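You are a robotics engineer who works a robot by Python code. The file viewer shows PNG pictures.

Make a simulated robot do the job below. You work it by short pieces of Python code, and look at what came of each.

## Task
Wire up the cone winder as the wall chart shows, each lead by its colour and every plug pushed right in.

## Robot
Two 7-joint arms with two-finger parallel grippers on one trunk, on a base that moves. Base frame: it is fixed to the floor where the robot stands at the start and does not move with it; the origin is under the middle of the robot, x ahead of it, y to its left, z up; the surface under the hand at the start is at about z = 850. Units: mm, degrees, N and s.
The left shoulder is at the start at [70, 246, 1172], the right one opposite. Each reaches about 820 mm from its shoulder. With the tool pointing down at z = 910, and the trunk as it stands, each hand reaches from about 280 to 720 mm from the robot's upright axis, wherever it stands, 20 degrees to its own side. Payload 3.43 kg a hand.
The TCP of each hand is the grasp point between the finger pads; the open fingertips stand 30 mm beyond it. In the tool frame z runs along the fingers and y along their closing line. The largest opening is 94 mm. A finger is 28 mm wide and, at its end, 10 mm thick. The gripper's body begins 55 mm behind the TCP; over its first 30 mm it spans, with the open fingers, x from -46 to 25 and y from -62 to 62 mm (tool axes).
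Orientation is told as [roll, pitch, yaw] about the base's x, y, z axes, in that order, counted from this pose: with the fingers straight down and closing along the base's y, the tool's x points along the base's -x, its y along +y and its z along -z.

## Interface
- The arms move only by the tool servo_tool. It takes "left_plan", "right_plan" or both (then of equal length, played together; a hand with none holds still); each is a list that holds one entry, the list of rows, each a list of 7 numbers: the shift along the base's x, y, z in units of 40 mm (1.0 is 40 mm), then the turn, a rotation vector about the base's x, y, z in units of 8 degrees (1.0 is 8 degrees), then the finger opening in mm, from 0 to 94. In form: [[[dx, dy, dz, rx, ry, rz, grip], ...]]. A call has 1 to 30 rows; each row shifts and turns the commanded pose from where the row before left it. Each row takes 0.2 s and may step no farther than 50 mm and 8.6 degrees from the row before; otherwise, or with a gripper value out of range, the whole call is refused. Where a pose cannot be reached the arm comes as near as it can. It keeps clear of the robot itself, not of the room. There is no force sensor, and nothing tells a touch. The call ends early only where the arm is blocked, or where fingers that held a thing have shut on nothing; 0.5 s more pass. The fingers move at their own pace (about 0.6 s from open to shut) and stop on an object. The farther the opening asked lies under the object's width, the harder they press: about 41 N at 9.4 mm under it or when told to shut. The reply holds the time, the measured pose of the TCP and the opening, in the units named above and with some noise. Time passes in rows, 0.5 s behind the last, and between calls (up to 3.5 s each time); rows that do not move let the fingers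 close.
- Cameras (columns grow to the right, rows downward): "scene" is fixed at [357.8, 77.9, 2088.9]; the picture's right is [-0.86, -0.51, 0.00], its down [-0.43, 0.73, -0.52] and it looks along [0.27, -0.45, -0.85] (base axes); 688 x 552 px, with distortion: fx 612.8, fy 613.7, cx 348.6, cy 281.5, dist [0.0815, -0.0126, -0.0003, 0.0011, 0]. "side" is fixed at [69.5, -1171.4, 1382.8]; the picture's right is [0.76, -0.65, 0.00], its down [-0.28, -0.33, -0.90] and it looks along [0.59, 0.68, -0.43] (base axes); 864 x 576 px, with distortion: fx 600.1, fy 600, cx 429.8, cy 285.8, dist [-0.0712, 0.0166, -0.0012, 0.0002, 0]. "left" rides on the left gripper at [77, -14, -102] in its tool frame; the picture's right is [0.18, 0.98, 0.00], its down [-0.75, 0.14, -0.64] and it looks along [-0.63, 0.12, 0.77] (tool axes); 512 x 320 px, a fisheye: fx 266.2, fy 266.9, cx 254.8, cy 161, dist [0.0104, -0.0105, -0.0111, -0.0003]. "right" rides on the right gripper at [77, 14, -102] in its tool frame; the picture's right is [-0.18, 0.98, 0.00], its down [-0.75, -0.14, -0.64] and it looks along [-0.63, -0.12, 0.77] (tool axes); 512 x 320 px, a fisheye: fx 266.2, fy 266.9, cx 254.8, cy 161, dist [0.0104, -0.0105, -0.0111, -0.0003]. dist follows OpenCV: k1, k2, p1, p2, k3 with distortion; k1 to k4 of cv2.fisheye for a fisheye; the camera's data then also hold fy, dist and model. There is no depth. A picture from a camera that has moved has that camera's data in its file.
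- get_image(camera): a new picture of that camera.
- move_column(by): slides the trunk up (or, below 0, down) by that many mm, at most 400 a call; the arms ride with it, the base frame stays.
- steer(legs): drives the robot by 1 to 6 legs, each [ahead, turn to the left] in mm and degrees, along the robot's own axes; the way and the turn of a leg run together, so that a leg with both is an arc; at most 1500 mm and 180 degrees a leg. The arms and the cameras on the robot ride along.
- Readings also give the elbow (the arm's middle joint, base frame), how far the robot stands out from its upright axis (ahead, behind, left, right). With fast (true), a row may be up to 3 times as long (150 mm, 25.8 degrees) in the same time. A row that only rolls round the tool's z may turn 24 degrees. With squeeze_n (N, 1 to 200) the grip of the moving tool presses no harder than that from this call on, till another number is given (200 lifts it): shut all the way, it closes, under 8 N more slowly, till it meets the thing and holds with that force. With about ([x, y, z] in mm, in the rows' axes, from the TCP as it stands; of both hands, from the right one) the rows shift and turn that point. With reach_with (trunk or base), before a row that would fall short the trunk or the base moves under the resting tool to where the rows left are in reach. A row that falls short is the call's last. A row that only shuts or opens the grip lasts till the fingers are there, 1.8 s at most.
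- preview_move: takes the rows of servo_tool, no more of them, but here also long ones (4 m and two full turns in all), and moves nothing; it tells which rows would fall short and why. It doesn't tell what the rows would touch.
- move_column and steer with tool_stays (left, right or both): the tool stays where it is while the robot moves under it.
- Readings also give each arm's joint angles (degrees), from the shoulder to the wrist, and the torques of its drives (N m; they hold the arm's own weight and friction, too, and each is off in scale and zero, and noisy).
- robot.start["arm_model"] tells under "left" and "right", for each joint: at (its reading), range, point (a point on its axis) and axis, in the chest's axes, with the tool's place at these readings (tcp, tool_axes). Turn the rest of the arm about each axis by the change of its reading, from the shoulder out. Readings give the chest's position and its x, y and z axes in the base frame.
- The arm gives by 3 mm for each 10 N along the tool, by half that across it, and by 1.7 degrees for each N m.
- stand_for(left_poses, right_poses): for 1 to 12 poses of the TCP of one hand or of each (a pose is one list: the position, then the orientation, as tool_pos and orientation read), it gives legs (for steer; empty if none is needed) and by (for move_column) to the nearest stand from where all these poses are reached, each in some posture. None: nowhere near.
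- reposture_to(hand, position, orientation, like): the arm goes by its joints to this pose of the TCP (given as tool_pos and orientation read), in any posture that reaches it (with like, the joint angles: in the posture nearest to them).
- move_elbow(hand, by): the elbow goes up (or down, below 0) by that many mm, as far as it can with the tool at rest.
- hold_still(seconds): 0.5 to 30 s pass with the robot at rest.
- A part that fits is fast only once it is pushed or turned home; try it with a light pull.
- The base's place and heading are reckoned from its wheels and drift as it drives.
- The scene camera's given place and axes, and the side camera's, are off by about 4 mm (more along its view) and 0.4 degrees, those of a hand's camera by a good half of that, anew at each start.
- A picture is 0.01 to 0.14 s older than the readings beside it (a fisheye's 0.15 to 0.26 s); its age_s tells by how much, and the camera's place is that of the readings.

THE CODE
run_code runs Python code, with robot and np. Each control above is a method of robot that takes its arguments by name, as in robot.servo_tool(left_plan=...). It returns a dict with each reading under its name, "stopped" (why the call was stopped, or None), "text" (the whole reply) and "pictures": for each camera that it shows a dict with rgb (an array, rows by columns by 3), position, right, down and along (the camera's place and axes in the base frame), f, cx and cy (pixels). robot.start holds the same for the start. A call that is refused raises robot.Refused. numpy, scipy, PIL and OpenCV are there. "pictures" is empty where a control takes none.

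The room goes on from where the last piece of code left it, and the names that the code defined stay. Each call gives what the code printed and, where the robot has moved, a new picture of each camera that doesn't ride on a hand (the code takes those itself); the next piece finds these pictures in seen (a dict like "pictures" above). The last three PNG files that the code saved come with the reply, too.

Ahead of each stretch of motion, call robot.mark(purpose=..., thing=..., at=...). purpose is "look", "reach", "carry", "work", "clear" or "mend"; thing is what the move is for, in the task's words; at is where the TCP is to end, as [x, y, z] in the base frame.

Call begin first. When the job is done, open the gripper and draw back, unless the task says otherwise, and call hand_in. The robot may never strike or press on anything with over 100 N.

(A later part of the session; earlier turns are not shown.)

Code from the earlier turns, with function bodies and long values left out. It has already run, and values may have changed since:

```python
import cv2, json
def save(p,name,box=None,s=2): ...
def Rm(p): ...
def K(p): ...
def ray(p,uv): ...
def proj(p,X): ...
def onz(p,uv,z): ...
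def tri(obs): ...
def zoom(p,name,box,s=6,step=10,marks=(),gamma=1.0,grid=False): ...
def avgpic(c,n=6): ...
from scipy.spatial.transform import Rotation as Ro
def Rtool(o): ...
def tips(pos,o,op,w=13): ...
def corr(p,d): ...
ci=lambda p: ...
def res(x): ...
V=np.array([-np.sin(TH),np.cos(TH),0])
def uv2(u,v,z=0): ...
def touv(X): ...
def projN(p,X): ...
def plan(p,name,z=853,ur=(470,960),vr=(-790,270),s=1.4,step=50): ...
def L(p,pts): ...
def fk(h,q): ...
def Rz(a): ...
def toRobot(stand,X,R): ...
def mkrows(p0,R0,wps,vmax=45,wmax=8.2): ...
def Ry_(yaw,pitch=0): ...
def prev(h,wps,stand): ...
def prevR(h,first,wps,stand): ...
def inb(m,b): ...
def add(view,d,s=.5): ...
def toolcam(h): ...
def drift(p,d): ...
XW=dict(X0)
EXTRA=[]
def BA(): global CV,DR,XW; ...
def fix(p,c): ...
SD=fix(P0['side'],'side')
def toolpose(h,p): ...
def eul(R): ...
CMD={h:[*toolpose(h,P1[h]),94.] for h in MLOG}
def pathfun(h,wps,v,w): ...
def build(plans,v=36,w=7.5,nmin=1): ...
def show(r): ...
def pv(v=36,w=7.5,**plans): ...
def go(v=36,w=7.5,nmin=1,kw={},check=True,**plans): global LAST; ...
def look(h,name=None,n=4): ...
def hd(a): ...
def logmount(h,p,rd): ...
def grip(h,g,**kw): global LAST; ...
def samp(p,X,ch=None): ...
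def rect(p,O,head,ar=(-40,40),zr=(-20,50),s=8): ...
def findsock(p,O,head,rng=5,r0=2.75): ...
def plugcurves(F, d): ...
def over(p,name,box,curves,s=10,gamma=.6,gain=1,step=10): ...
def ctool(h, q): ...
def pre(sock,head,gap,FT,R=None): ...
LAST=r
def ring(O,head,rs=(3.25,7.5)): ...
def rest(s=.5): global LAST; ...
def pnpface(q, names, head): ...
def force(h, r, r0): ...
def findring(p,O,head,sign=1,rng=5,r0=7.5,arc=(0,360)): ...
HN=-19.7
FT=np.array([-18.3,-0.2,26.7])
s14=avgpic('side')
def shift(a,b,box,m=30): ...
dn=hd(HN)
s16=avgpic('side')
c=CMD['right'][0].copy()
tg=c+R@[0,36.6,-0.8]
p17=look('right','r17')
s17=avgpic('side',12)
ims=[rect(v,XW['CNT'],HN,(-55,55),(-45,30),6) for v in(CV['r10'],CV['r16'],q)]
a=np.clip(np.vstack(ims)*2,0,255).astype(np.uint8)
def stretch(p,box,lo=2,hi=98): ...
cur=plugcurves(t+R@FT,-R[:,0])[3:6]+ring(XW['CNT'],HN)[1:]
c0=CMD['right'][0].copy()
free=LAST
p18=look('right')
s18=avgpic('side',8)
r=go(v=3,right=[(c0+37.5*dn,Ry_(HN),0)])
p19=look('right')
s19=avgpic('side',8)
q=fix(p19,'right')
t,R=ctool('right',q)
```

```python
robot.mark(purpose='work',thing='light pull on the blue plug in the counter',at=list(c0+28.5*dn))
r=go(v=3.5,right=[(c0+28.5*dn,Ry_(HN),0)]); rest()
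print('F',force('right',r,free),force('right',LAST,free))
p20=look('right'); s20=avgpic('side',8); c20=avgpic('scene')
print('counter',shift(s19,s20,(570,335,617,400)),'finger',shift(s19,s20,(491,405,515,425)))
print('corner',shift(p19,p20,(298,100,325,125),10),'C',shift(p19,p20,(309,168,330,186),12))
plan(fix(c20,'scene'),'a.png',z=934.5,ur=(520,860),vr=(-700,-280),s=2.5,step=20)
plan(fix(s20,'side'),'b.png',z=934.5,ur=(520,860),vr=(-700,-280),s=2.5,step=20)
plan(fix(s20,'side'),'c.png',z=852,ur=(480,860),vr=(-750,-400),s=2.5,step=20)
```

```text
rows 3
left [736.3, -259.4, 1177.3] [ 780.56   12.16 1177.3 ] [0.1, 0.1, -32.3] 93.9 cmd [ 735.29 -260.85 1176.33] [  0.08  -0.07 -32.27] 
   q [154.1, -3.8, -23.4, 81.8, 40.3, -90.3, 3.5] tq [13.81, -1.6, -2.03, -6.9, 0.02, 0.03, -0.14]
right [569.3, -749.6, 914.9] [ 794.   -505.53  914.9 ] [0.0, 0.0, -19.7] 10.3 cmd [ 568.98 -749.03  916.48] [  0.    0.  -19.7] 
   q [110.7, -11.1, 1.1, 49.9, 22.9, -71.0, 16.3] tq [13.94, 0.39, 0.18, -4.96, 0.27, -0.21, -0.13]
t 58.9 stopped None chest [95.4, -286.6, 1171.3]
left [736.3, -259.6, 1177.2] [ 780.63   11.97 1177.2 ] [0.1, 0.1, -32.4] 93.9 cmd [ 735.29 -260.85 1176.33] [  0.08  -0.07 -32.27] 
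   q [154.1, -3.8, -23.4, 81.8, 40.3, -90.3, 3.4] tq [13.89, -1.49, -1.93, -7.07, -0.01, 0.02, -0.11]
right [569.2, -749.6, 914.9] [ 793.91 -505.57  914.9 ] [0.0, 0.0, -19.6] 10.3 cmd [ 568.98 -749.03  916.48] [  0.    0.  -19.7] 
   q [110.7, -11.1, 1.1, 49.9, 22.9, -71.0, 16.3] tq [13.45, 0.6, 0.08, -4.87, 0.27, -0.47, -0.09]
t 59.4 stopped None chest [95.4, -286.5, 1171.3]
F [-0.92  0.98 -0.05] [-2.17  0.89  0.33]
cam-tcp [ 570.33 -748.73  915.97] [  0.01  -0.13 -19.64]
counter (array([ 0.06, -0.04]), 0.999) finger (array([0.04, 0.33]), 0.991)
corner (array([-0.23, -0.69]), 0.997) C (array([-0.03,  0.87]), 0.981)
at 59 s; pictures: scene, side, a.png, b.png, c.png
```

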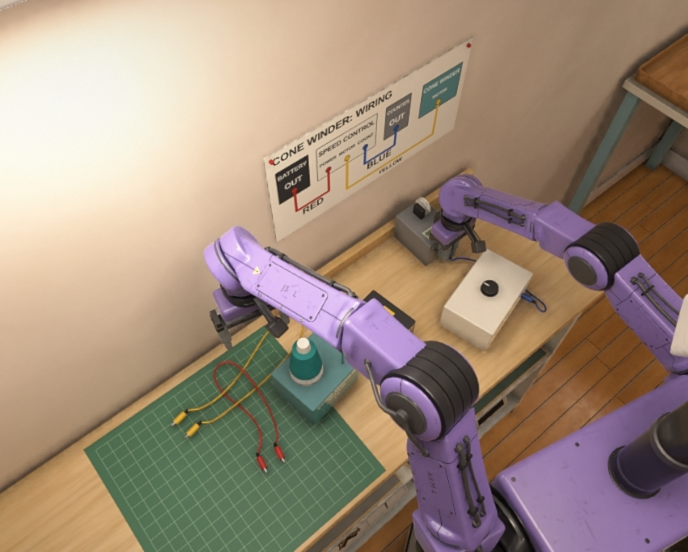

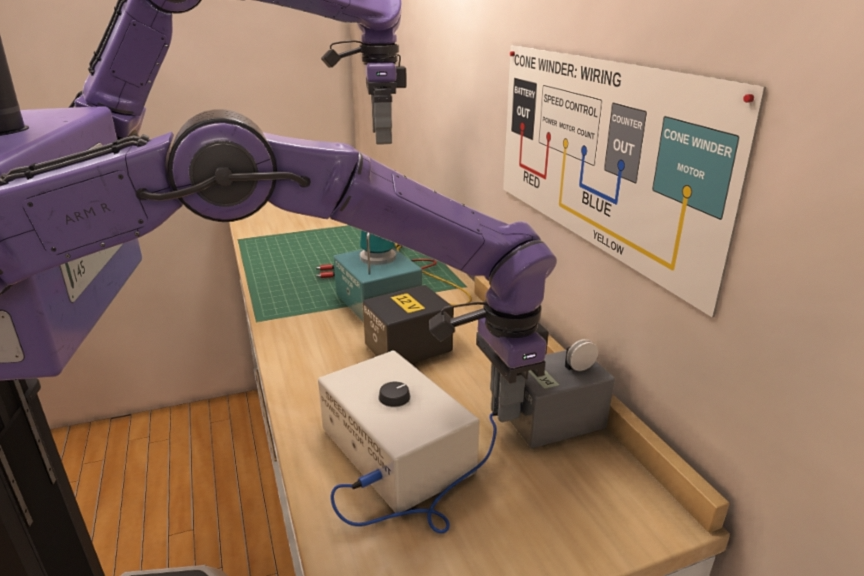

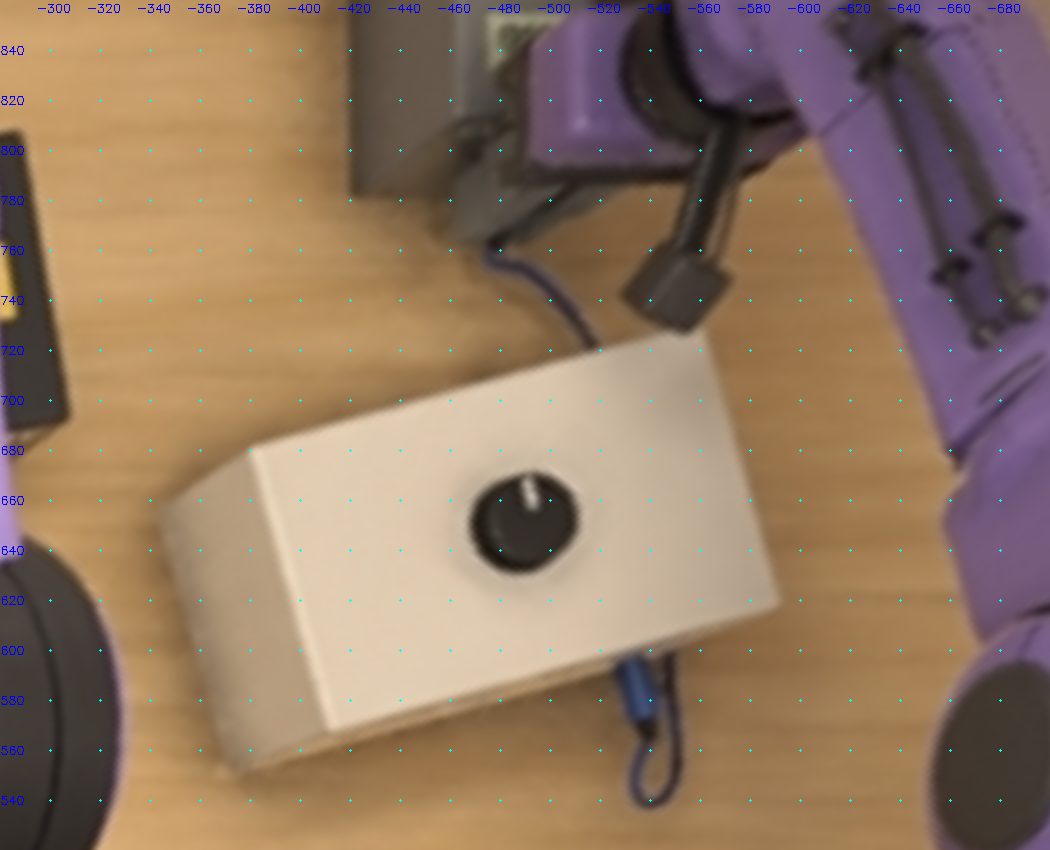

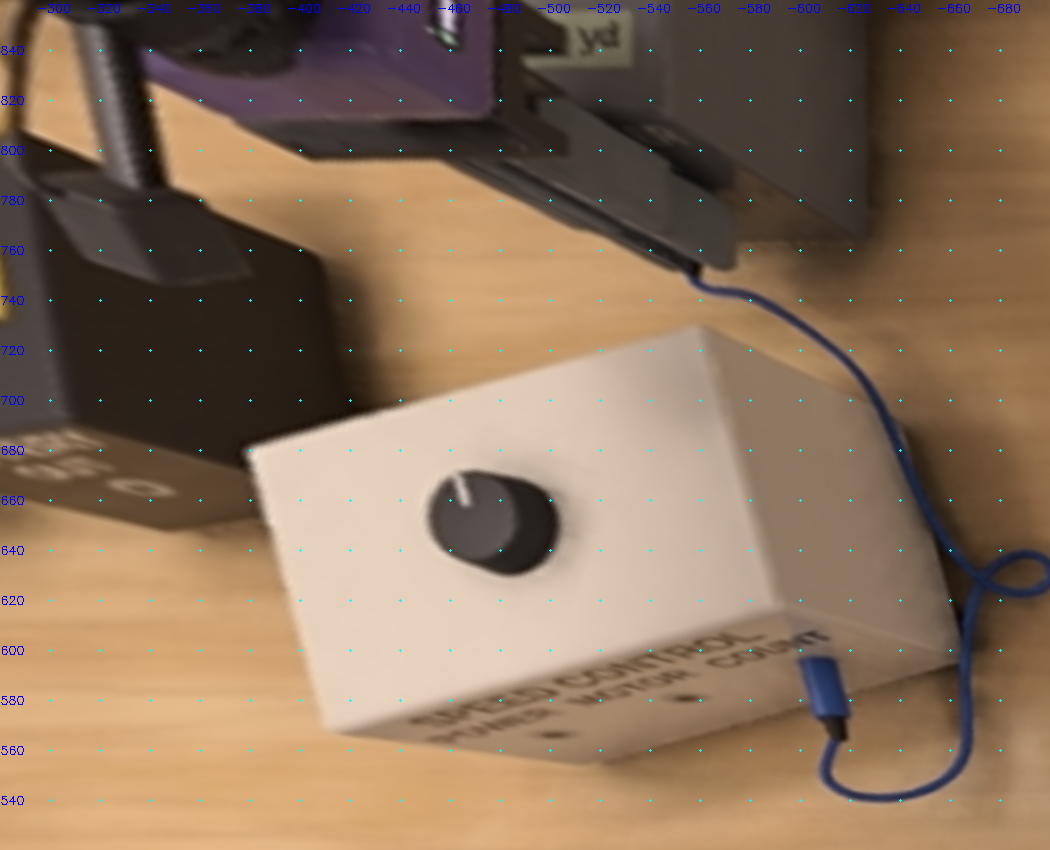

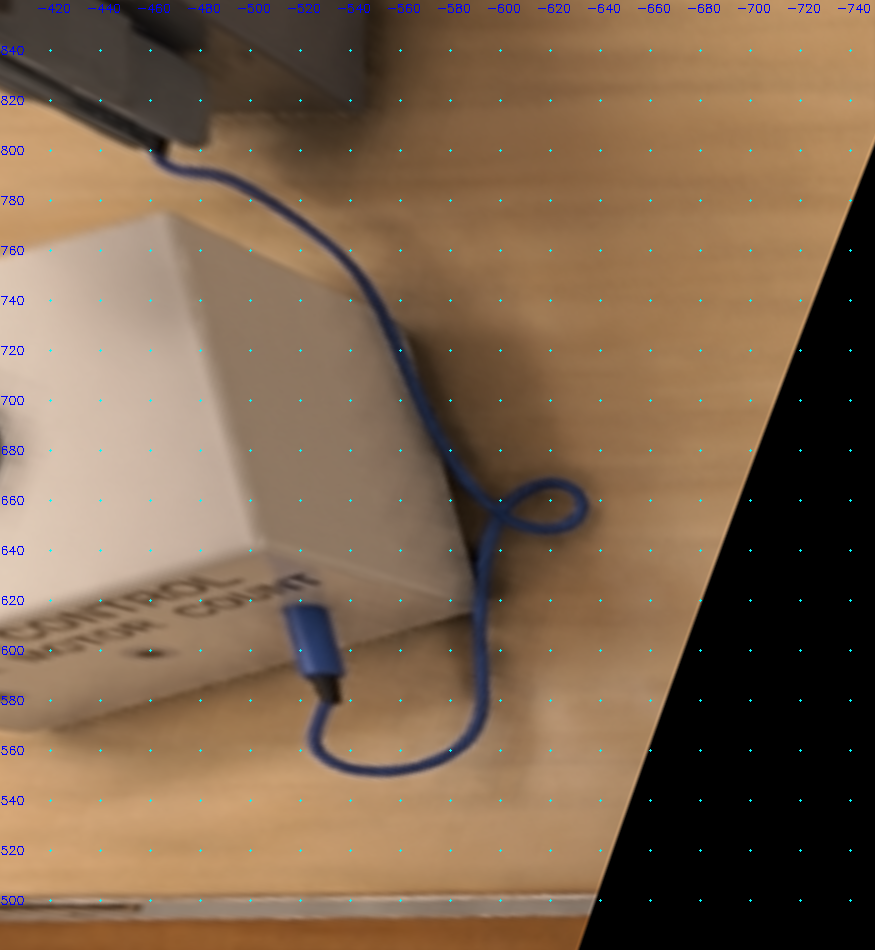

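```python
c=CMD['right'][0].copy()
robot.mark(purpose='clear',thing='blue plug in the counter',at=list(c+[0,0,70]-8*dn))
grip('right',34)
def boxpt(cen,ang,a,b,z): # a along the box's depth, b to its left
    return uv2(cen[0],cen[1],z)+a*hd(ang-20.3)+b*hd(ang-20.3+90)
A0=boxpt((649.4,-486),15.4,-59.5-14-7,40,915)
robot.mark(purpose='mend',thing='push the speed control back near its place',at=list(A0))
r=go(v=32,right=[(c+[0,0,55]-10*dn,Ry_(HN),45),(uv2(720,-490,1000),Ry_(-15),60),(uv2(600,-472,1003),Ry_(-7),76),(A0+[0,0,65]-8*hd(-5),Ry_(-4.9),76),(A0-3*hd(-5),Ry_(-4.9),76)])
rest(); free=LAST
p21=look('right','r21'); save(p21,'r.png'); q=fix(p21,'right')
zoom(avgpic('side'),'b.png',(475,385,545,440),s=14,gamma=.7)
P3=onz(q,findsock(q,boxpt((649.4,-486),15.4,-59.5,60,889),-4.9,r0=3.25,rng=7),889);t,R=ctool('right',q);print(touv(P3),R.T@(P3-t))
```

```text
left [735.8, -259.1, 1177.4] [ 779.99   12.27 1177.4 ] [0.1, 0.1, -32.4] 93.9 cmd [ 735.29 -260.85 1176.33] [  0.08  -0.07 -32.27] 
   q [154.1, -3.8, -23.4, 81.8, 40.3, -90.3, 3.4] tq [14.09, -1.47, -1.67, -7.14, 0.0, 0.07, -0.09]
right [569.1, -748.5, 915.9] [ 793.43 -504.57  915.9 ] [0.0, 0.0, -19.6] 34.2 cmd [ 568.98 -749.03  916.48] [  0.    0.  -19.7] 
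   q [110.8, -11.2, 1.2, 50.0, 22.9, -70.9, 16.3] tq [13.92, 1.39, -0.38, -5.64, 0.16, -0.18, -0.02]
t 60.0 stopped None chest [95.6, -286.2, 1172.4]
rows 12
left [735.8, -259.1, 1177.5] [ 779.99   12.27 1177.5 ] [0.1, 0.1, -32.4] 93.9 cmd [ 735.29 -260.85 1176.33] [  0.08  -0.07 -32.27] 
   q [154.1, -3.8, -23.4, 81.8, 40.3, -90.4, 3.5] tq [13.74, -1.08, -1.67, -7.5, 0.01, -0.04, -0.09]
right [360.4, -635.4, 915.9] [ 558.46 -470.9   915.9 ] [0.0, 0.3, -5.0] 76.3 cmd [ 360.68 -634.12  915.  ] [ 0.   0.  -4.9] 
   q [147.5, -10.9, 11.8, 121.0, 13.7, -29.4, -9.6] tq [8.07, 2.83, -0.38, -3.23, 0.07, -0.06, -0.09]
t 63.0 stopped None chest [95.6, -286.2, 1171.9]
left [735.9, -259.3, 1177.4] [ 780.15   12.12 1177.4 ] [0.1, 0.1, -32.4] 93.9 cmd [ 735.29 -260.85 1176.33] [  0.08  -0.07 -32.27] 
   q [154.1, -3.8, -23.4, 81.8, 40.4, -90.4, 3.5] tq [13.69, -1.11, -2.26, -6.55, -0.01, 0.05, -0.08]
right [360.3, -635.3, 915.7] [ 558.33 -470.84  915.7 ] [0.0, 0.3, -5.0] 76.3 cmd [ 360.68 -634.12  915.  ] [ 0.   0.  -4.9] 
   q [147.5, -11.0, 11.8, 121.1, 13.7, -29.3, -9.6] tq [8.66, 3.3, -0.41, -3.29, 0.13, -0.13, -0.03]
t 63.5 stopped None chest [95.7, -286.3, 1171.9]
cam-tcp [ 361.81 -634.96  915.13] [ 0.12  0.25 -5.04]
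sock offset [ 1.22 -1.08] 44.6 [289.97 145.79]
[ 575.65 -445.38  889.  ] [-22.05  19.48  26.08]
at 64 s; pictures: scene, side, r.png, b.png
```

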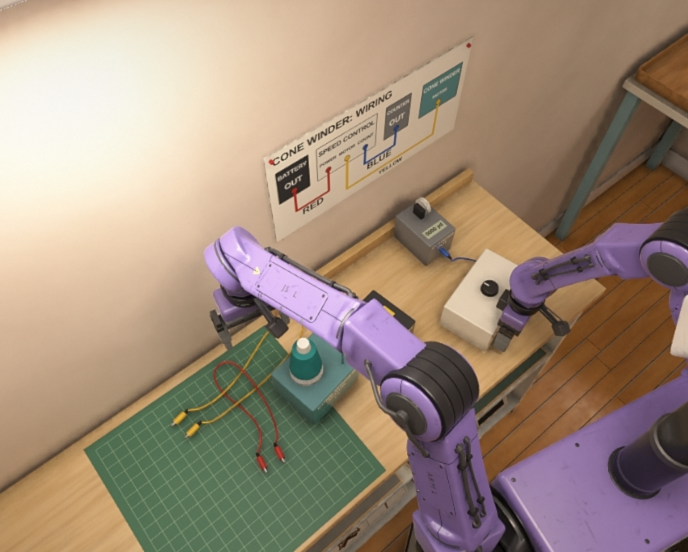

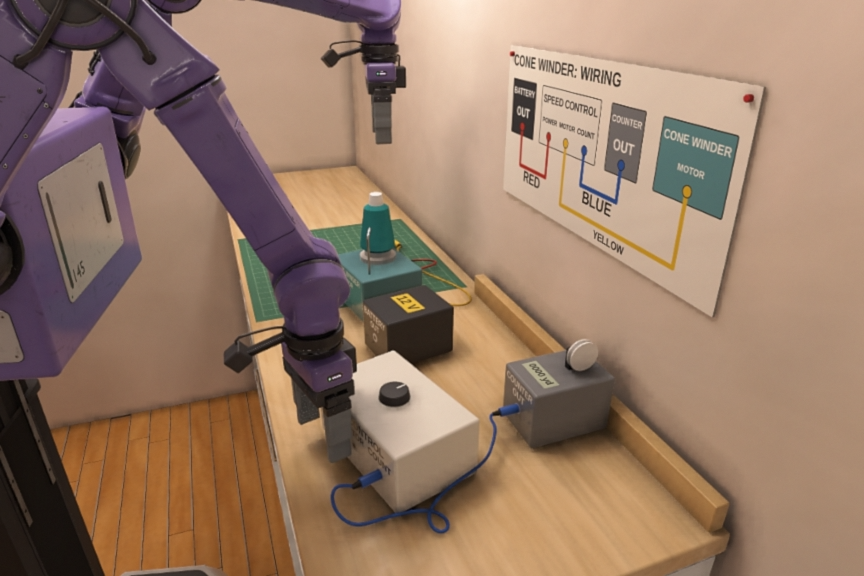

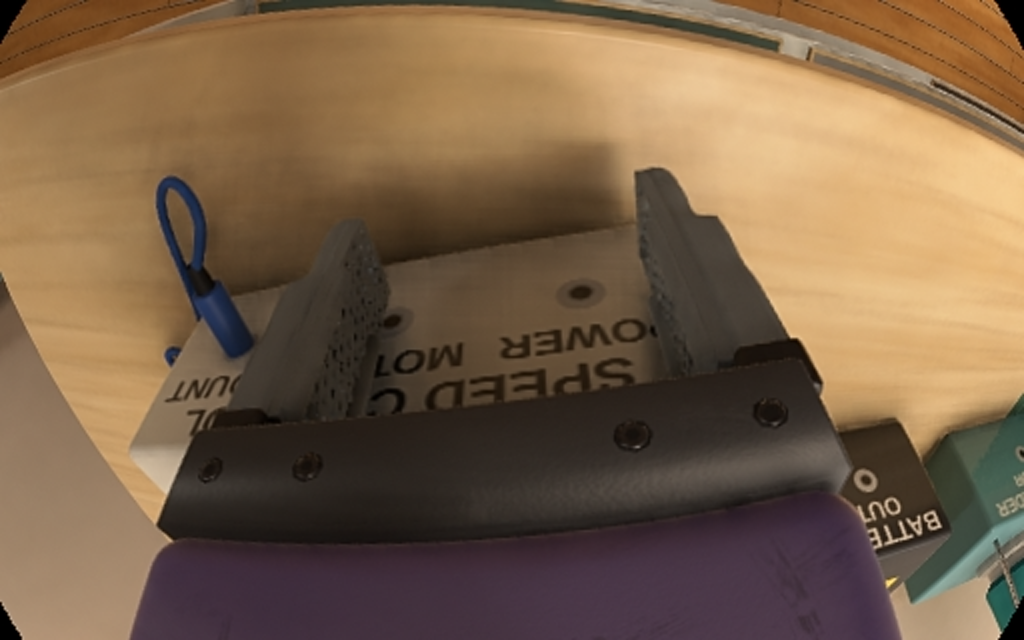

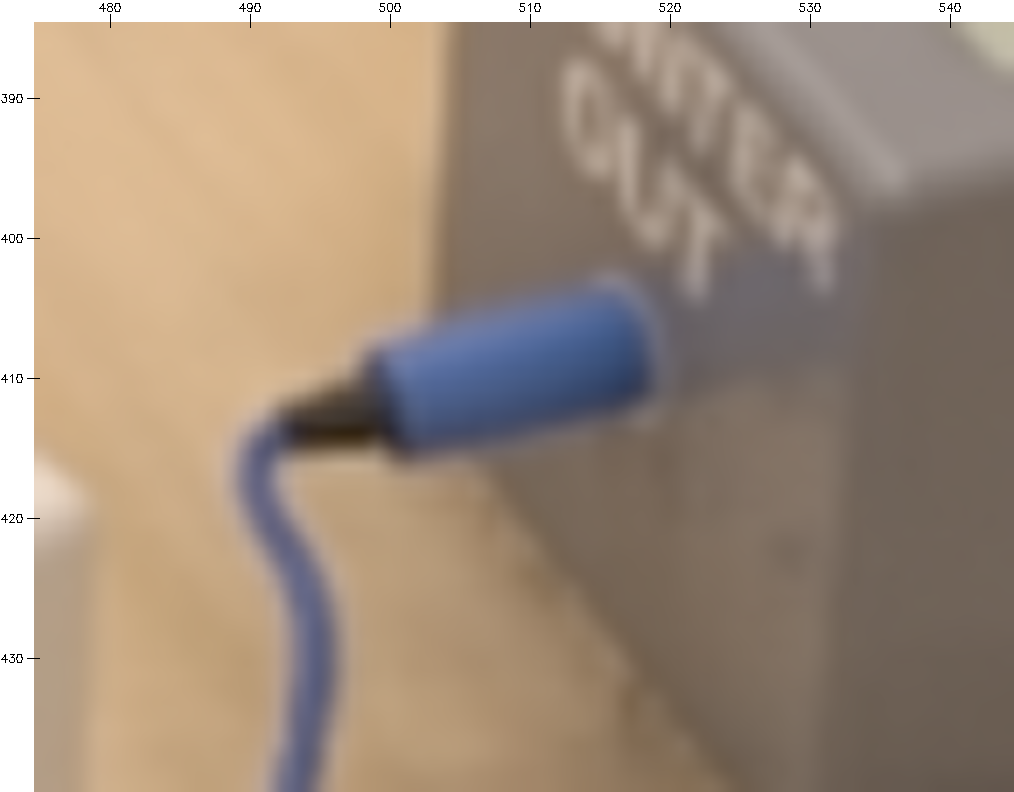

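```python
A1=boxpt((649.4,-486),15.4,-59.5-14+1.5,40,915); A2=boxpt((688,-498),6,-59.5-14+2.5,39,915)
s21=avgpic('side')
robot.mark(purpose='mend',thing='push the speed control back near its place',at=list(A2))
r=go(v=6,w=2,right=[(A1,Ry_(-4.9),76),(A2,Ry_(-14.3),76)]); print(force('right',r,free)); rest()
p22=look('right','r22'); save(p22,'r.png'); q=fix(p22,'right'); s22=avgpic('side')
print('counter plug',shift(s21,s22,(496,400,522,418),6),'counter',shift(s21,s22,(570,335,617,400),6))
plan(fix(s22,'side'),'b.png',z=934.5,ur=(520,860),vr=(-700,-280),s=2.5,step=20)
zoom(q,'c.png',(395,150,512,270),s=9,gamma=.7,marks=[proj(q,XW[k]) for k in('BAT','bat_FL','bat_FR','win_FR')])
```

```text
rows 10
left [733.4, -259.1, 1178.2] [ 777.74   11.44 1178.2 ] [0.1, 0.0, -32.4] 93.9 cmd [ 735.29 -260.85 1176.33] [  0.08  -0.07 -32.27] 
   q [154.1, -3.8, -23.4, 81.8, 40.4, -90.5, 3.5] tq [13.64, -1.28, -1.89, -7.42, 0.01, 0.01, -0.12]
right [409.4, -648.6, 916.8] [ 608.99 -466.28  916.8 ] [-0.1, 0.1, -14.1] 76.3 cmd [ 413.33 -650.43  915.  ] [  0.    0.  -14.3] 
   q [142.2, -13.2, 10.1, 109.3, 16.8, -36.5, 0.9] tq [9.94, 4.6, -1.55, -6.55, 0.08, 1.3, -0.04]
t 66.1 stopped None chest [93.3, -284.6, 1171.7]
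[ 7.82 -1.21 -5.2 ]
left [733.4, -259.0, 1178.2] [ 777.7    11.53 1178.2 ] [0.1, 0.0, -32.4] 93.9 cmd [ 735.29 -260.85 1176.33] [  0.08  -0.07 -32.27] 
   q [154.1, -3.8, -23.4, 81.8, 40.4, -90.4, 3.5] tq [13.59, -1.47, -1.97, -6.98, 0.02, 0.07, -0.11]
right [409.4, -648.6, 916.8] [ 608.99 -466.28  916.8 ] [-0.1, 0.1, -14.1] 76.3 cmd [ 413.33 -650.43  915.  ] [  0.    0.  -14.3] 
   q [142.2, -13.2, 10.1, 109.3, 16.8, -36.4, 0.9] tq [10.31, 3.88, -1.43, -6.3, 0.1, 1.36, 0.04]
t 66.6 stopped None chest [93.2, -284.5, 1171.7]
cam-tcp [ 410.26 -648.78  915.57] [ -0.31  -0.07 -13.96]
counter plug (array([ 1.28, -0.53]), 0.923) counter (array([ 0.12, -0.  ]), 0.999)
at 67 s; pictures: scene, side, r.png, b.png, c.png
```

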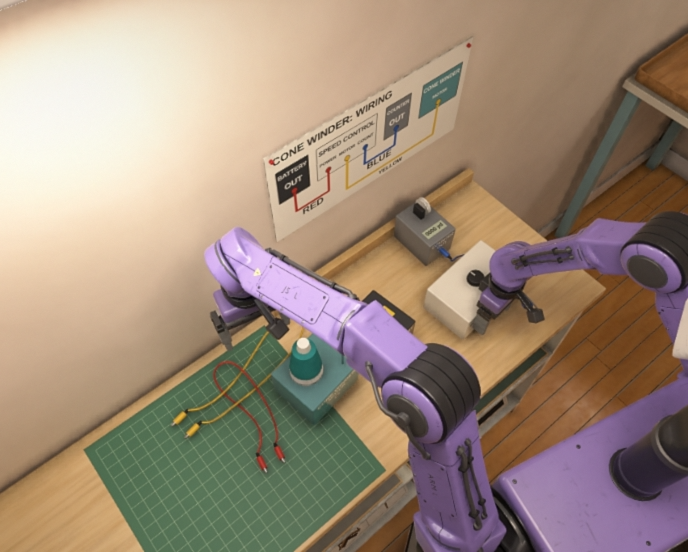

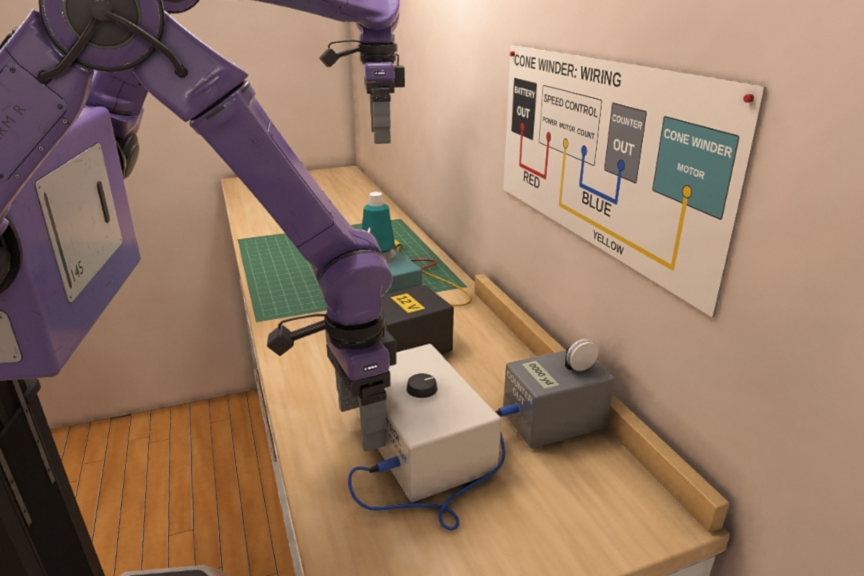

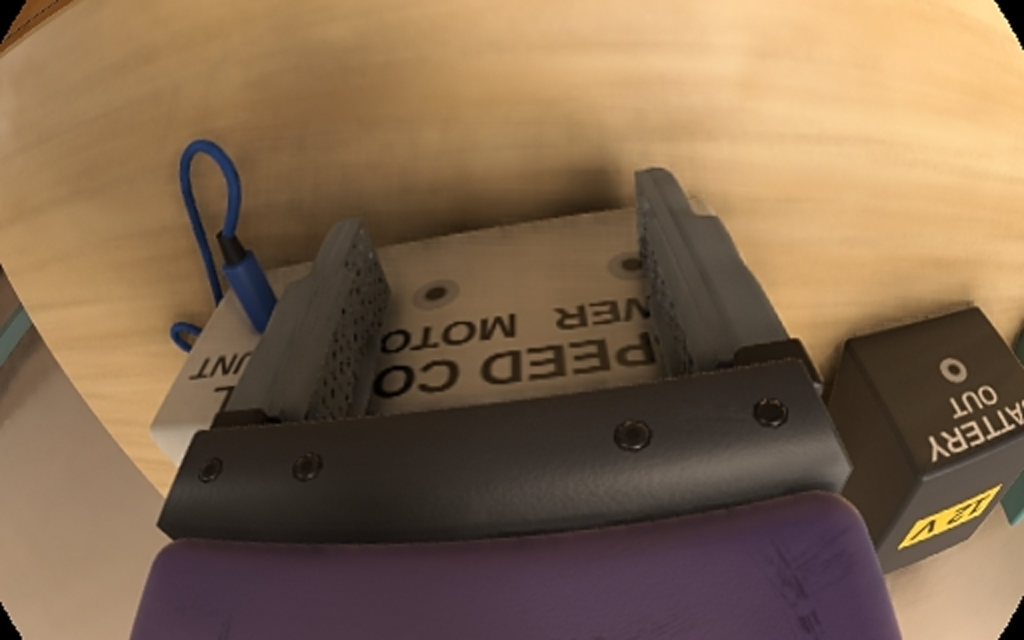

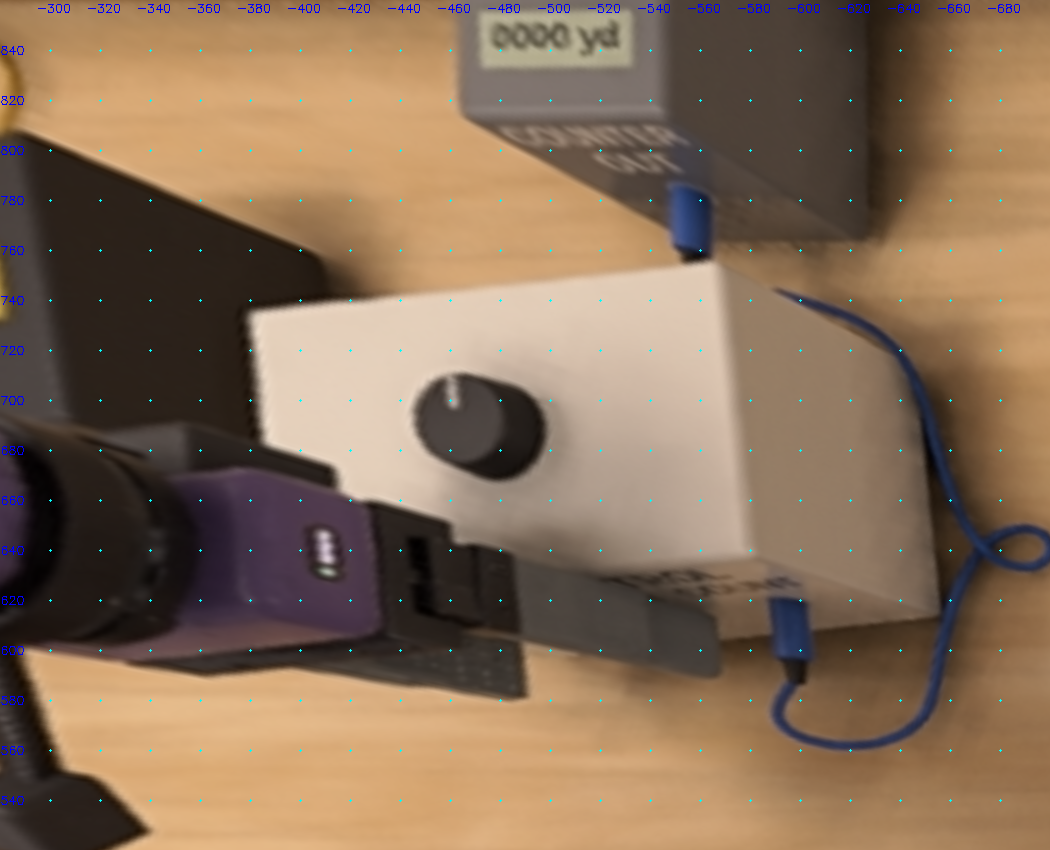

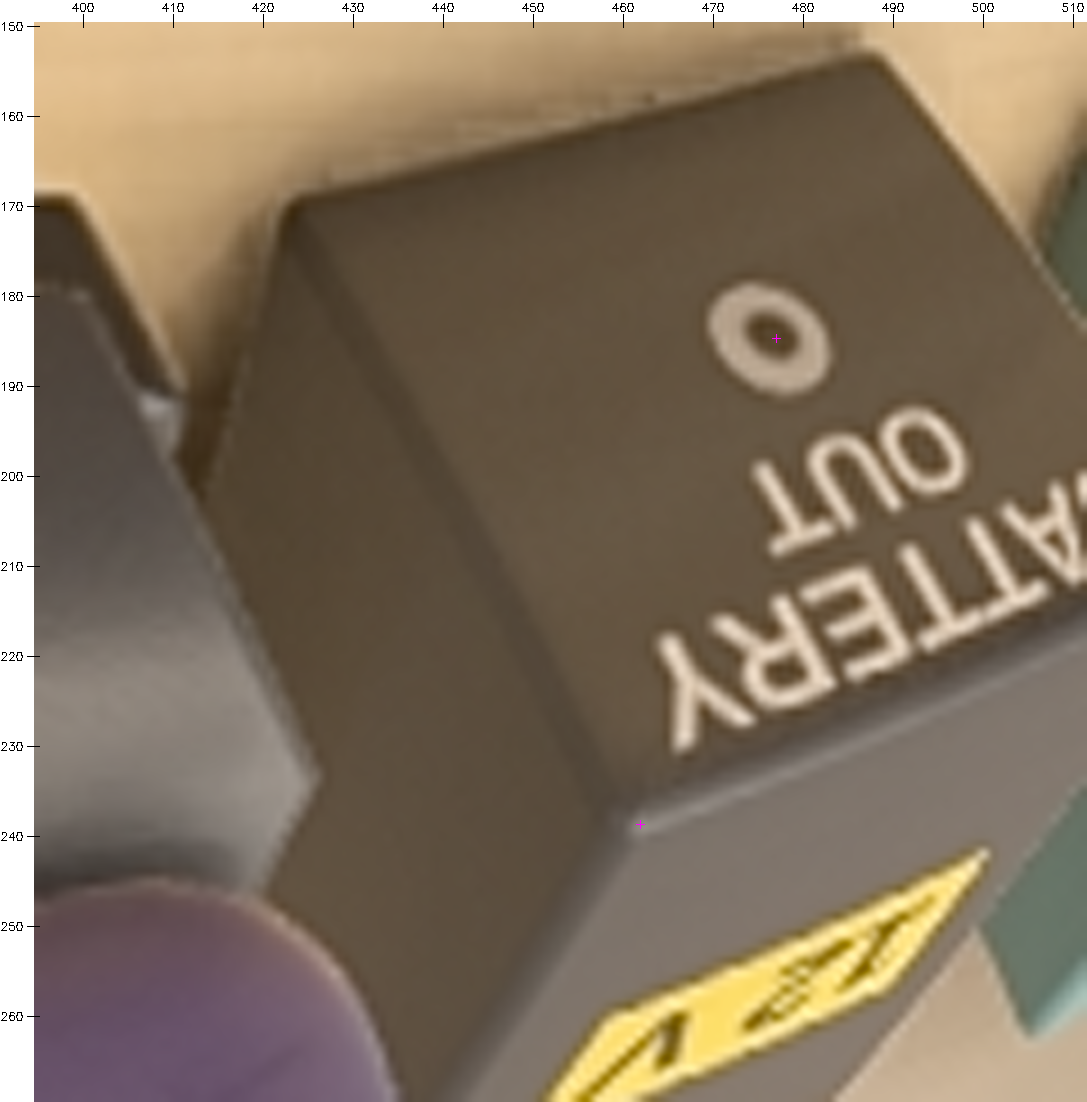

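```python
cen=(687.3,-480); Rb=Ry_(-14.3)
B0=boxpt(cen,6,0,93.5+17+10,915);B1=boxpt(cen,6,0,93.5+17-20.5,915)
robot.mark(purpose='mend',thing='push the speed control right, back near its place',at=list(B1))
r=go(v=20,right=[(boxpt(cen,6,-90,42,915),Rb,65),(boxpt(cen,6,-92,115,915),Rb,0),(boxpt(cen,6,-66,130,915),Rb,0),(B0,Rb,0)]); free=r
r=go(v=5,right=[(B1,Rb,0)]); print(force('right',r,free)); rest()
p23=look('right','r23'); save(p23,'r.png'); s23=avgpic('side'); c23=avgpic('scene')
print('counter plug',shift(s21,s23,(505,400,522,416),6),'counter',shift(s21,s23,(570,335,617,400),6))
plan(fix(s23,'side'),'b.png',z=934.5,ur=(520,860),vr=(-700,-280),s=2.5,step=20)
```

```text
rows 10
left [735.8, -261.8, 1176.2] [ 780.93    9.74 1176.2 ] [0.1, 0.1, -32.4] 93.9 cmd [ 735.29 -260.85 1176.33] [  0.08  -0.07 -32.27] 
   q [154.1, -3.8, -23.4, 81.8, 40.3, -90.3, 3.4] tq [13.4, -0.58, -2.19, -7.41, 0.01, -0.02, -0.05]
right [507.1, -573.7, 913.8] [ 674.64 -362.14  913.8 ] [-0.2, 0.3, -14.4] 0.0 cmd [ 507.85 -571.87  915.  ] [  0.    0.  -14.3] 
   q [128.8, -10.6, 27.2, 88.1, -8.2, -51.0, 37.0] tq [10.58, 4.98, 1.39, -4.64, 0.09, -0.03, -0.1]
t 69.7 stopped None chest [96.2, -286.2, 1171.6]
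rows 7
left [736.5, -257.5, 1176.2] [ 780.09   14.01 1176.2 ] [0.0, 0.1, -32.3] 93.9 cmd [ 735.29 -260.85 1176.33] [  0.08  -0.07 -32.27] 
   q [154.1, -3.8, -23.4, 81.8, 40.3, -90.3, 3.4] tq [13.75, -1.69, -2.25, -7.32, 0.04, 0.02, -0.11]
right [503.4, -597.1, 914.7] [ 679.29 -385.37  914.7 ] [-0.1, 0.1, -14.4] 0.0 cmd [ 500.31 -601.42  915.  ] [  0.    0.  -14.3] 
   q [128.8, -7.7, 25.5, 89.0, -9.2, -50.3, 34.2] tq [11.62, 6.35, -1.43, -4.09, -0.57, -0.92, -0.03]
t 71.4 stopped None chest [95.7, -283.5, 1172.4]
[-1.51 -5.96  1.81]
left [736.9, -258.3, 1175.9] [ 780.74   13.4  1175.9 ] [0.0, 0.1, -32.4] 93.9 cmd [ 735.29 -260.85 1176.33] [  0.08  -0.07 -32.27] 
   q [154.1, -3.8, -23.4, 81.8, 40.3, -90.3, 3.4] tq [13.89, -1.33, -2.21, -7.11, 0.02, 0.03, -0.13]
right [502.5, -596.9, 913.8] [ 678.38 -385.49  913.8 ] [-0.1, 0.1, -14.4] 0.0 cmd [ 500.31 -601.42  915.  ] [  0.    0.  -14.3] 
   q [128.7, -7.7, 25.5, 89.0, -9.2, -50.4, 34.2] tq [11.45, 6.25, -1.31, -4.3, -0.51, -0.91, 0.02]
t 71.9 stopped None chest [95.6, -283.9, 1172.4]
cam-tcp [ 501.44 -596.98  915.47] [ -0.22   0.14 -14.32]
counter plug (array([0.18, 0.57]), 0.923) counter (array([ 0.19, -0.04]), 0.999)
at 72 s; pictures: scene, side, r.png, b.png
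```

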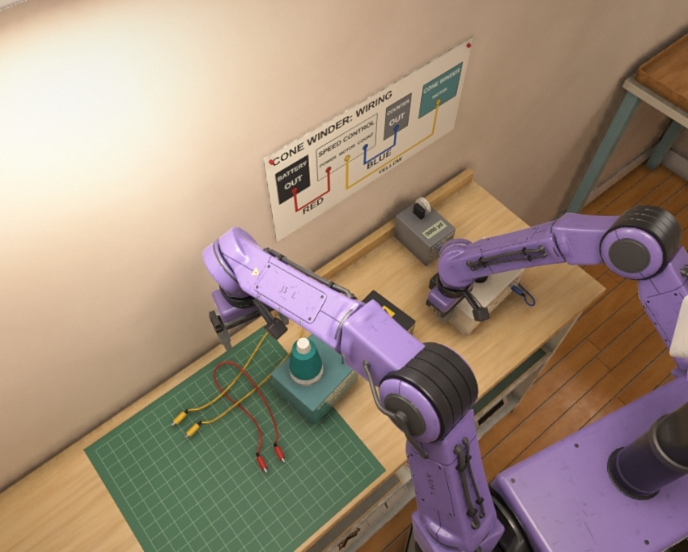

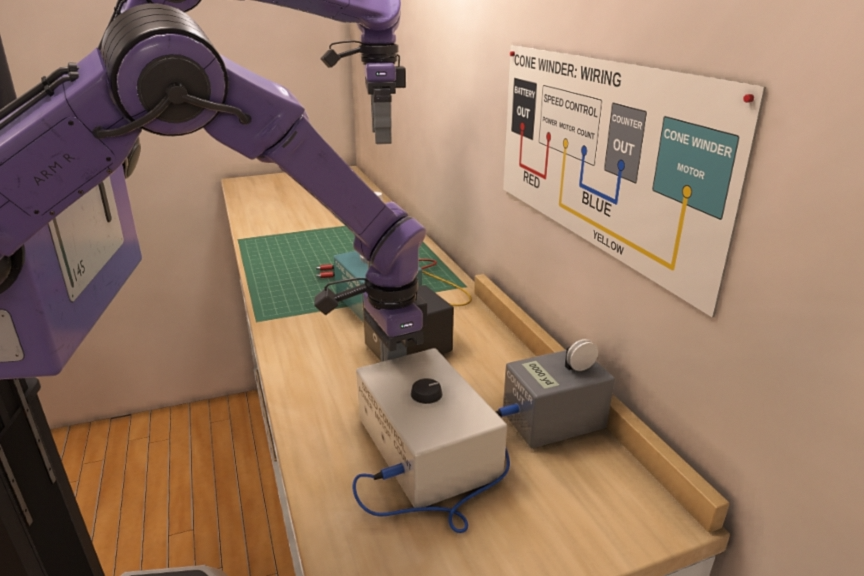

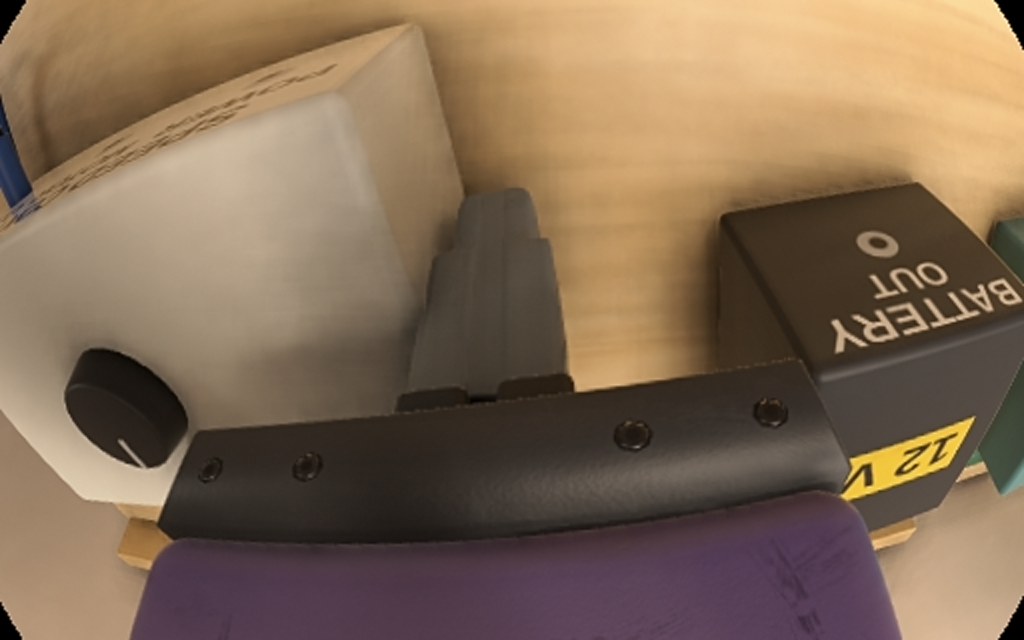

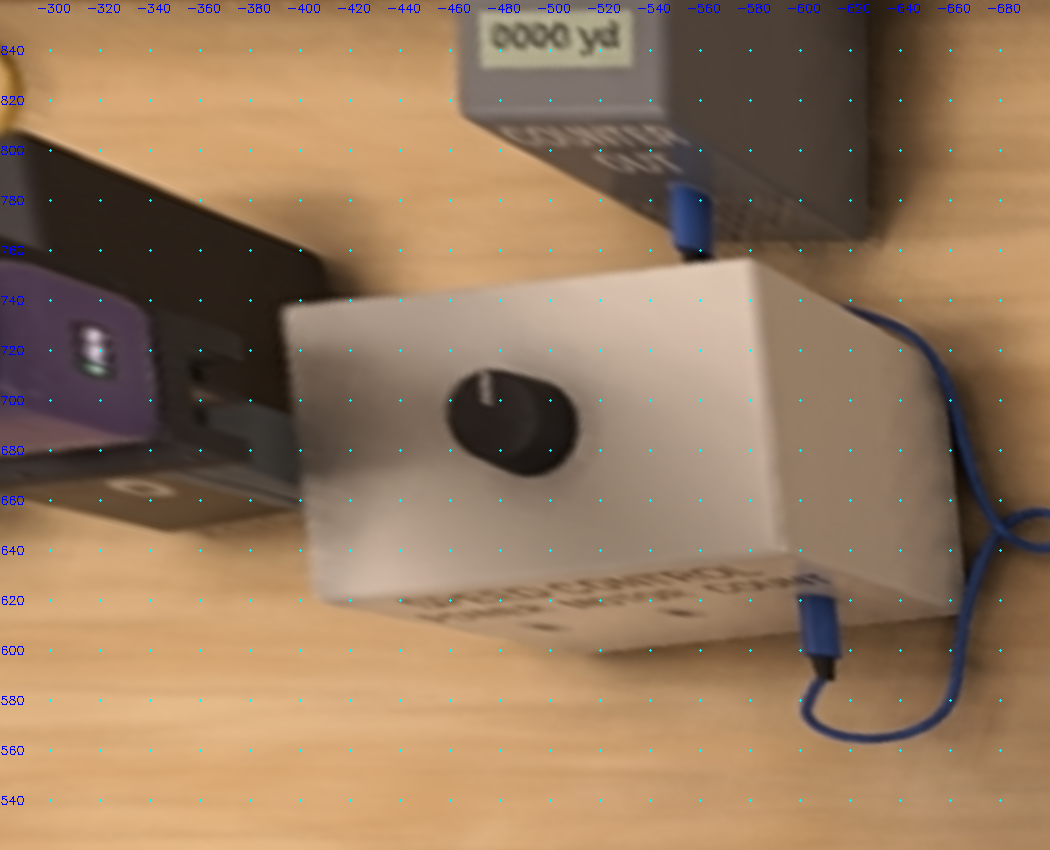

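```python
HB=-11.2; HW=-10.9
for v,p in (('r21',p21),('r22',p22),('r23',p23)): add(v,{'BAT':findring(fix(p,'right'),XW['BAT'],HB)},.3)
XW['WIN']=(XW['win_FL']+XW['win_FR'])/2;XW['WIN'][2]=889
add('sd0',{'WIN':(347.9,290.8)},.4)
EXTRA.append(lambda d:np.array([(d['WIN'][2]-d['MOTOR'][2])/.5,*((d['WIN']-(d['win_FL']+d['win_FR'])/2)[:2]/1.5)]))
BA()
for k in ['BAT','WIN','win_FL','win_FR','win_BR','cone','y1','y2','red1','red2','bat_BL','bat_BR']: print(k,touv(XW[k]))
def presspose(u,v,yawrel,tilt,dz):
    R=Ro.from_rotvec(hd(yawrel-20.3)*np.radians(tilt)).as_matrix()@Ry_(yawrel-20.3)
    return uv2(u,v,935+dz)-R@[0,-9,29],R
PW,RW=presspose(771,-124,-5,45,0);print(touv(PW),touv(RW[:,2]),touv(RW[:,1]))
g=XW['y2']-6.3*hd(78);g[2]=922
RP=[(CMD['right'][0]+14*hd(76)+[0,0,12],Rb,0),(uv2(695,-350,990),presspose(0,0,3,8,0)[1],0),(PW+[0,0,35]-15*V,RW,0)]
LP=[(g+[0,0,70]-15*V,Ry_(68),36),(g,Ry_(78),30)]
print(pv(right=RP,left=LP))
def prev2(L,Rr):
    a=mkrows(CMD['left'][0],CMD['left'][1],L,1000,170);b=mkrows(CMD['right'][0],CMD['right'][1],Rr,1000,170)
    return robot.preview_move(left_plan=[a],right_plan=[b])['text']
FTL=np.array([-19.3,0,25.7])
print(prev2([LP[1],(uv2(740,480,1000),Ry_(85),0),(uv2(570,200,980),Ry_(30),0),(pre(XW['WIN'],HW,8,FTL),Ry_(HW),0),(pre(XW['WIN'],HW,-22,FTL),Ry_(HW),0)],[RP[1],RP[2],RP[2],(PW,RW,0),(PW-[0,0,5],RW,0)]))
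```

```text
ring offset [0.59 1.21] 111.1 [432.32 239.78]
ring offset [ 0.77 -0.29] 115.3 [476.33 184.61]
ring offset [-0.16 -0.02] 117.2 [438.44 121.49]
rms 0.47 drift [ 3.62 -0.81  0.45] {'scene': array([ 0.4 , -1.74,  1.23, -0.17, -0.62, -0.06]), 'side': array([ 0.58, -3.12,  0.45,  0.27, -0.02, -0.04]), 'right': array([ 1.85,  0.72,  0.09, -0.1 , -0.05,  0.03]), 'left': array([0.98, 0.09, 0.55, 0.05, 0.07, 0.14])}
BAT [ 683.42 -263.23  889.1 ]
WIN [681.21 -84.76 889.12]
win_FL [671.03 -18.28 935.18]
win_FR [ 693.39 -151.98  933.93]
win_BR [ 808.87 -133.93  935.19]
cone [ 747.33  -59.31 1061.25]
y1 [856.19 187.66 857.88]
y2 [817.5  180.21 857.53]
red1 [676.21 110.15 856.54]
red2 [669.33  71.29 856.92]
bat_BL [ 791.78 -197.81  935.52]
bat_BR [ 807.92 -288.57  934.76]
[ 769.77 -138.09  961.87] [ 0.06  0.7  -0.71] [0.06 0.7  0.71]
every row is in reach
left hand would fall short: row 2 (row 2: the arm is stretched; short by 47.0 mm and 1.0 degrees; another posture of the arm reaches the last pose; with reach_with the robot looks for a place from which the rows are in reach)
at 72 s; pictures: scene, side
```

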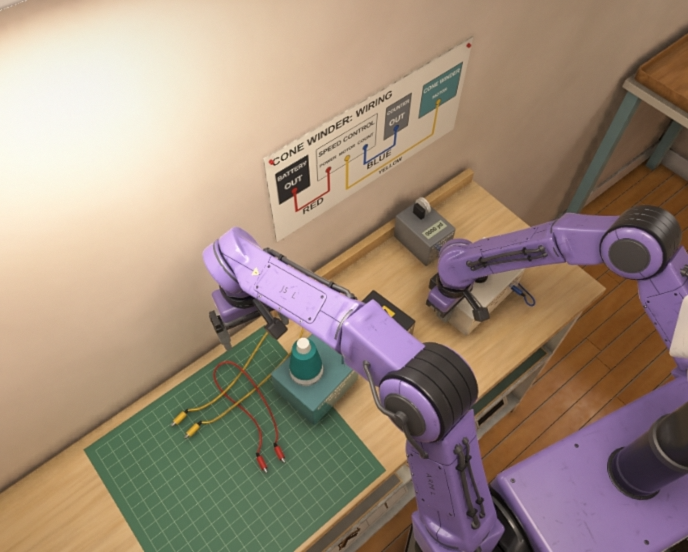

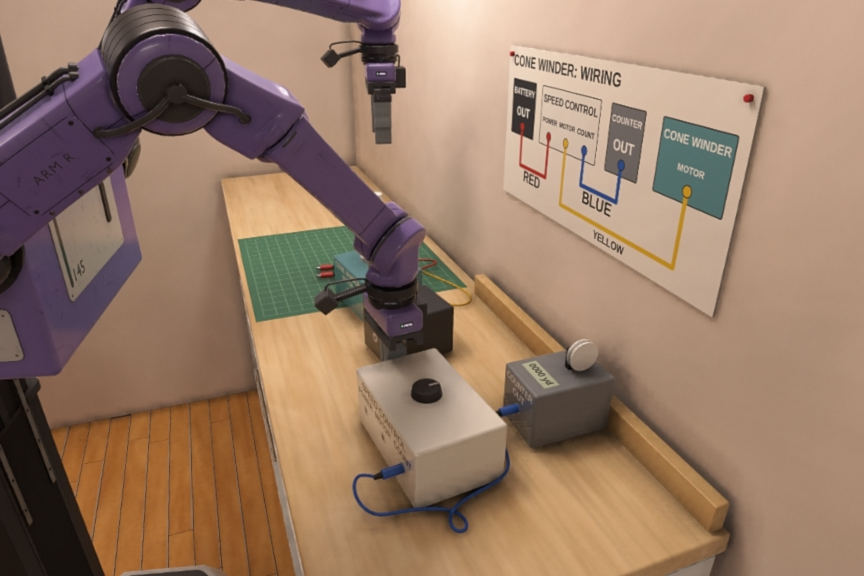

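```python
tx=prev2([LP[1],(uv2(740,490,1000),Ry_(80,-25),0),(uv2(570,200,980),Ry_(30),0),(pre(XW['WIN'],HW,8,FTL),Ry_(HW),0),(pre(XW['WIN'],HW,-22,FTL),Ry_(HW),0)],[RP[1],RP[2],RP[2],(PW,RW,0),(PW-[0,0,5],RW,0)])
print(tx,touv(Ry_(80,-25)[:,2]))
if 'every row' in tx:
    robot.mark(purpose='reach',thing='yellow lead, first plug (left hand); right hand goes to steady the cone winder',at=[g[0],g[1],881.5])
    r=go(right=RP,left=LP); rest()
    l2=look('left','l2'); save(l2,'l.png'); q=fix(l2,'left'); t,R=ctool('left',q)
    over(q,'a.png',(200,55,320,160),plugcurves(XW['y2']+13*hd(78),hd(78))+[np.array(tips(t,eul(R),LAST['left_opening']))[[0,1,3,2,0]],np.array(tips(t,eul(R),LAST['left_opening']))[[4,5,7,6,4]]],gamma=.8,s=9)
    p24=look('right','r24'); save(p24,'r.png')
```

```text
every row is in reach [-0.08  0.42 -0.91]
rows 16
left [829.0, -120.5, 921.9] [819.32 174.59 921.9 ] [-0.1, 0.0, 78.0] 29.1 cmd [ 827.94 -120.77  922.  ] [ 0.  0. 78.] 
   q [115.8, 9.4, -40.5, 70.1, 57.5, -67.2, 77.1] tq [17.03, -2.5, -4.17, -5.8, 0.08, -0.02, -0.06]
right [668.8, -409.0, 994.8] [ 769.16 -151.57  994.8 ] [44.9, -0.1, -25.5] 0.0 cmd [ 668.84 -410.64  996.87] [ 45.    0.  -25.3] 
   q [106.1, -12.5, 49.1, 51.1, 13.4, -53.2, 29.9] tq [12.7, 3.41, 3.68, -4.18, 0.5, 0.21, -0.03]
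t 76.2 stopped None chest [95.4, -286.3, 1171.2]
left [829.1, -120.6, 922.0] [819.44 174.53 922.  ] [-0.1, 0.0, 78.0] 29.1 cmd [ 827.94 -120.77  922.  ] [ 0.  0. 78.] 
   q [115.8, 9.4, -40.5, 70.1, 57.5, -67.2, 77.1] tq [16.75, -2.93, -4.2, -5.52, 0.09, 0.01, -0.06]
right [668.8, -409.2, 994.8] [ 769.23 -151.75  994.8 ] [44.9, -0.1, -25.5] 0.0 cmd [ 668.84 -410.64  996.87] [ 45.    0.  -25.3] 
   q [106.1, -12.5, 49.1, 51.1, 13.4, -53.2, 29.9] tq [12.57, 2.94, 3.81, -4.41, 0.5, 0.21, -0.02]
t 76.7 stopped None chest [95.5, -286.4, 1171.2]
cam-tcp [ 829.49 -120.92  923.38] [-0.05  0.01 77.99]
cam-tcp [ 668.93 -409.1   995.29] [ 44.94  -0.03 -25.29]
at 77 s; pictures: scene, side, l.png, a.png, r.png
```

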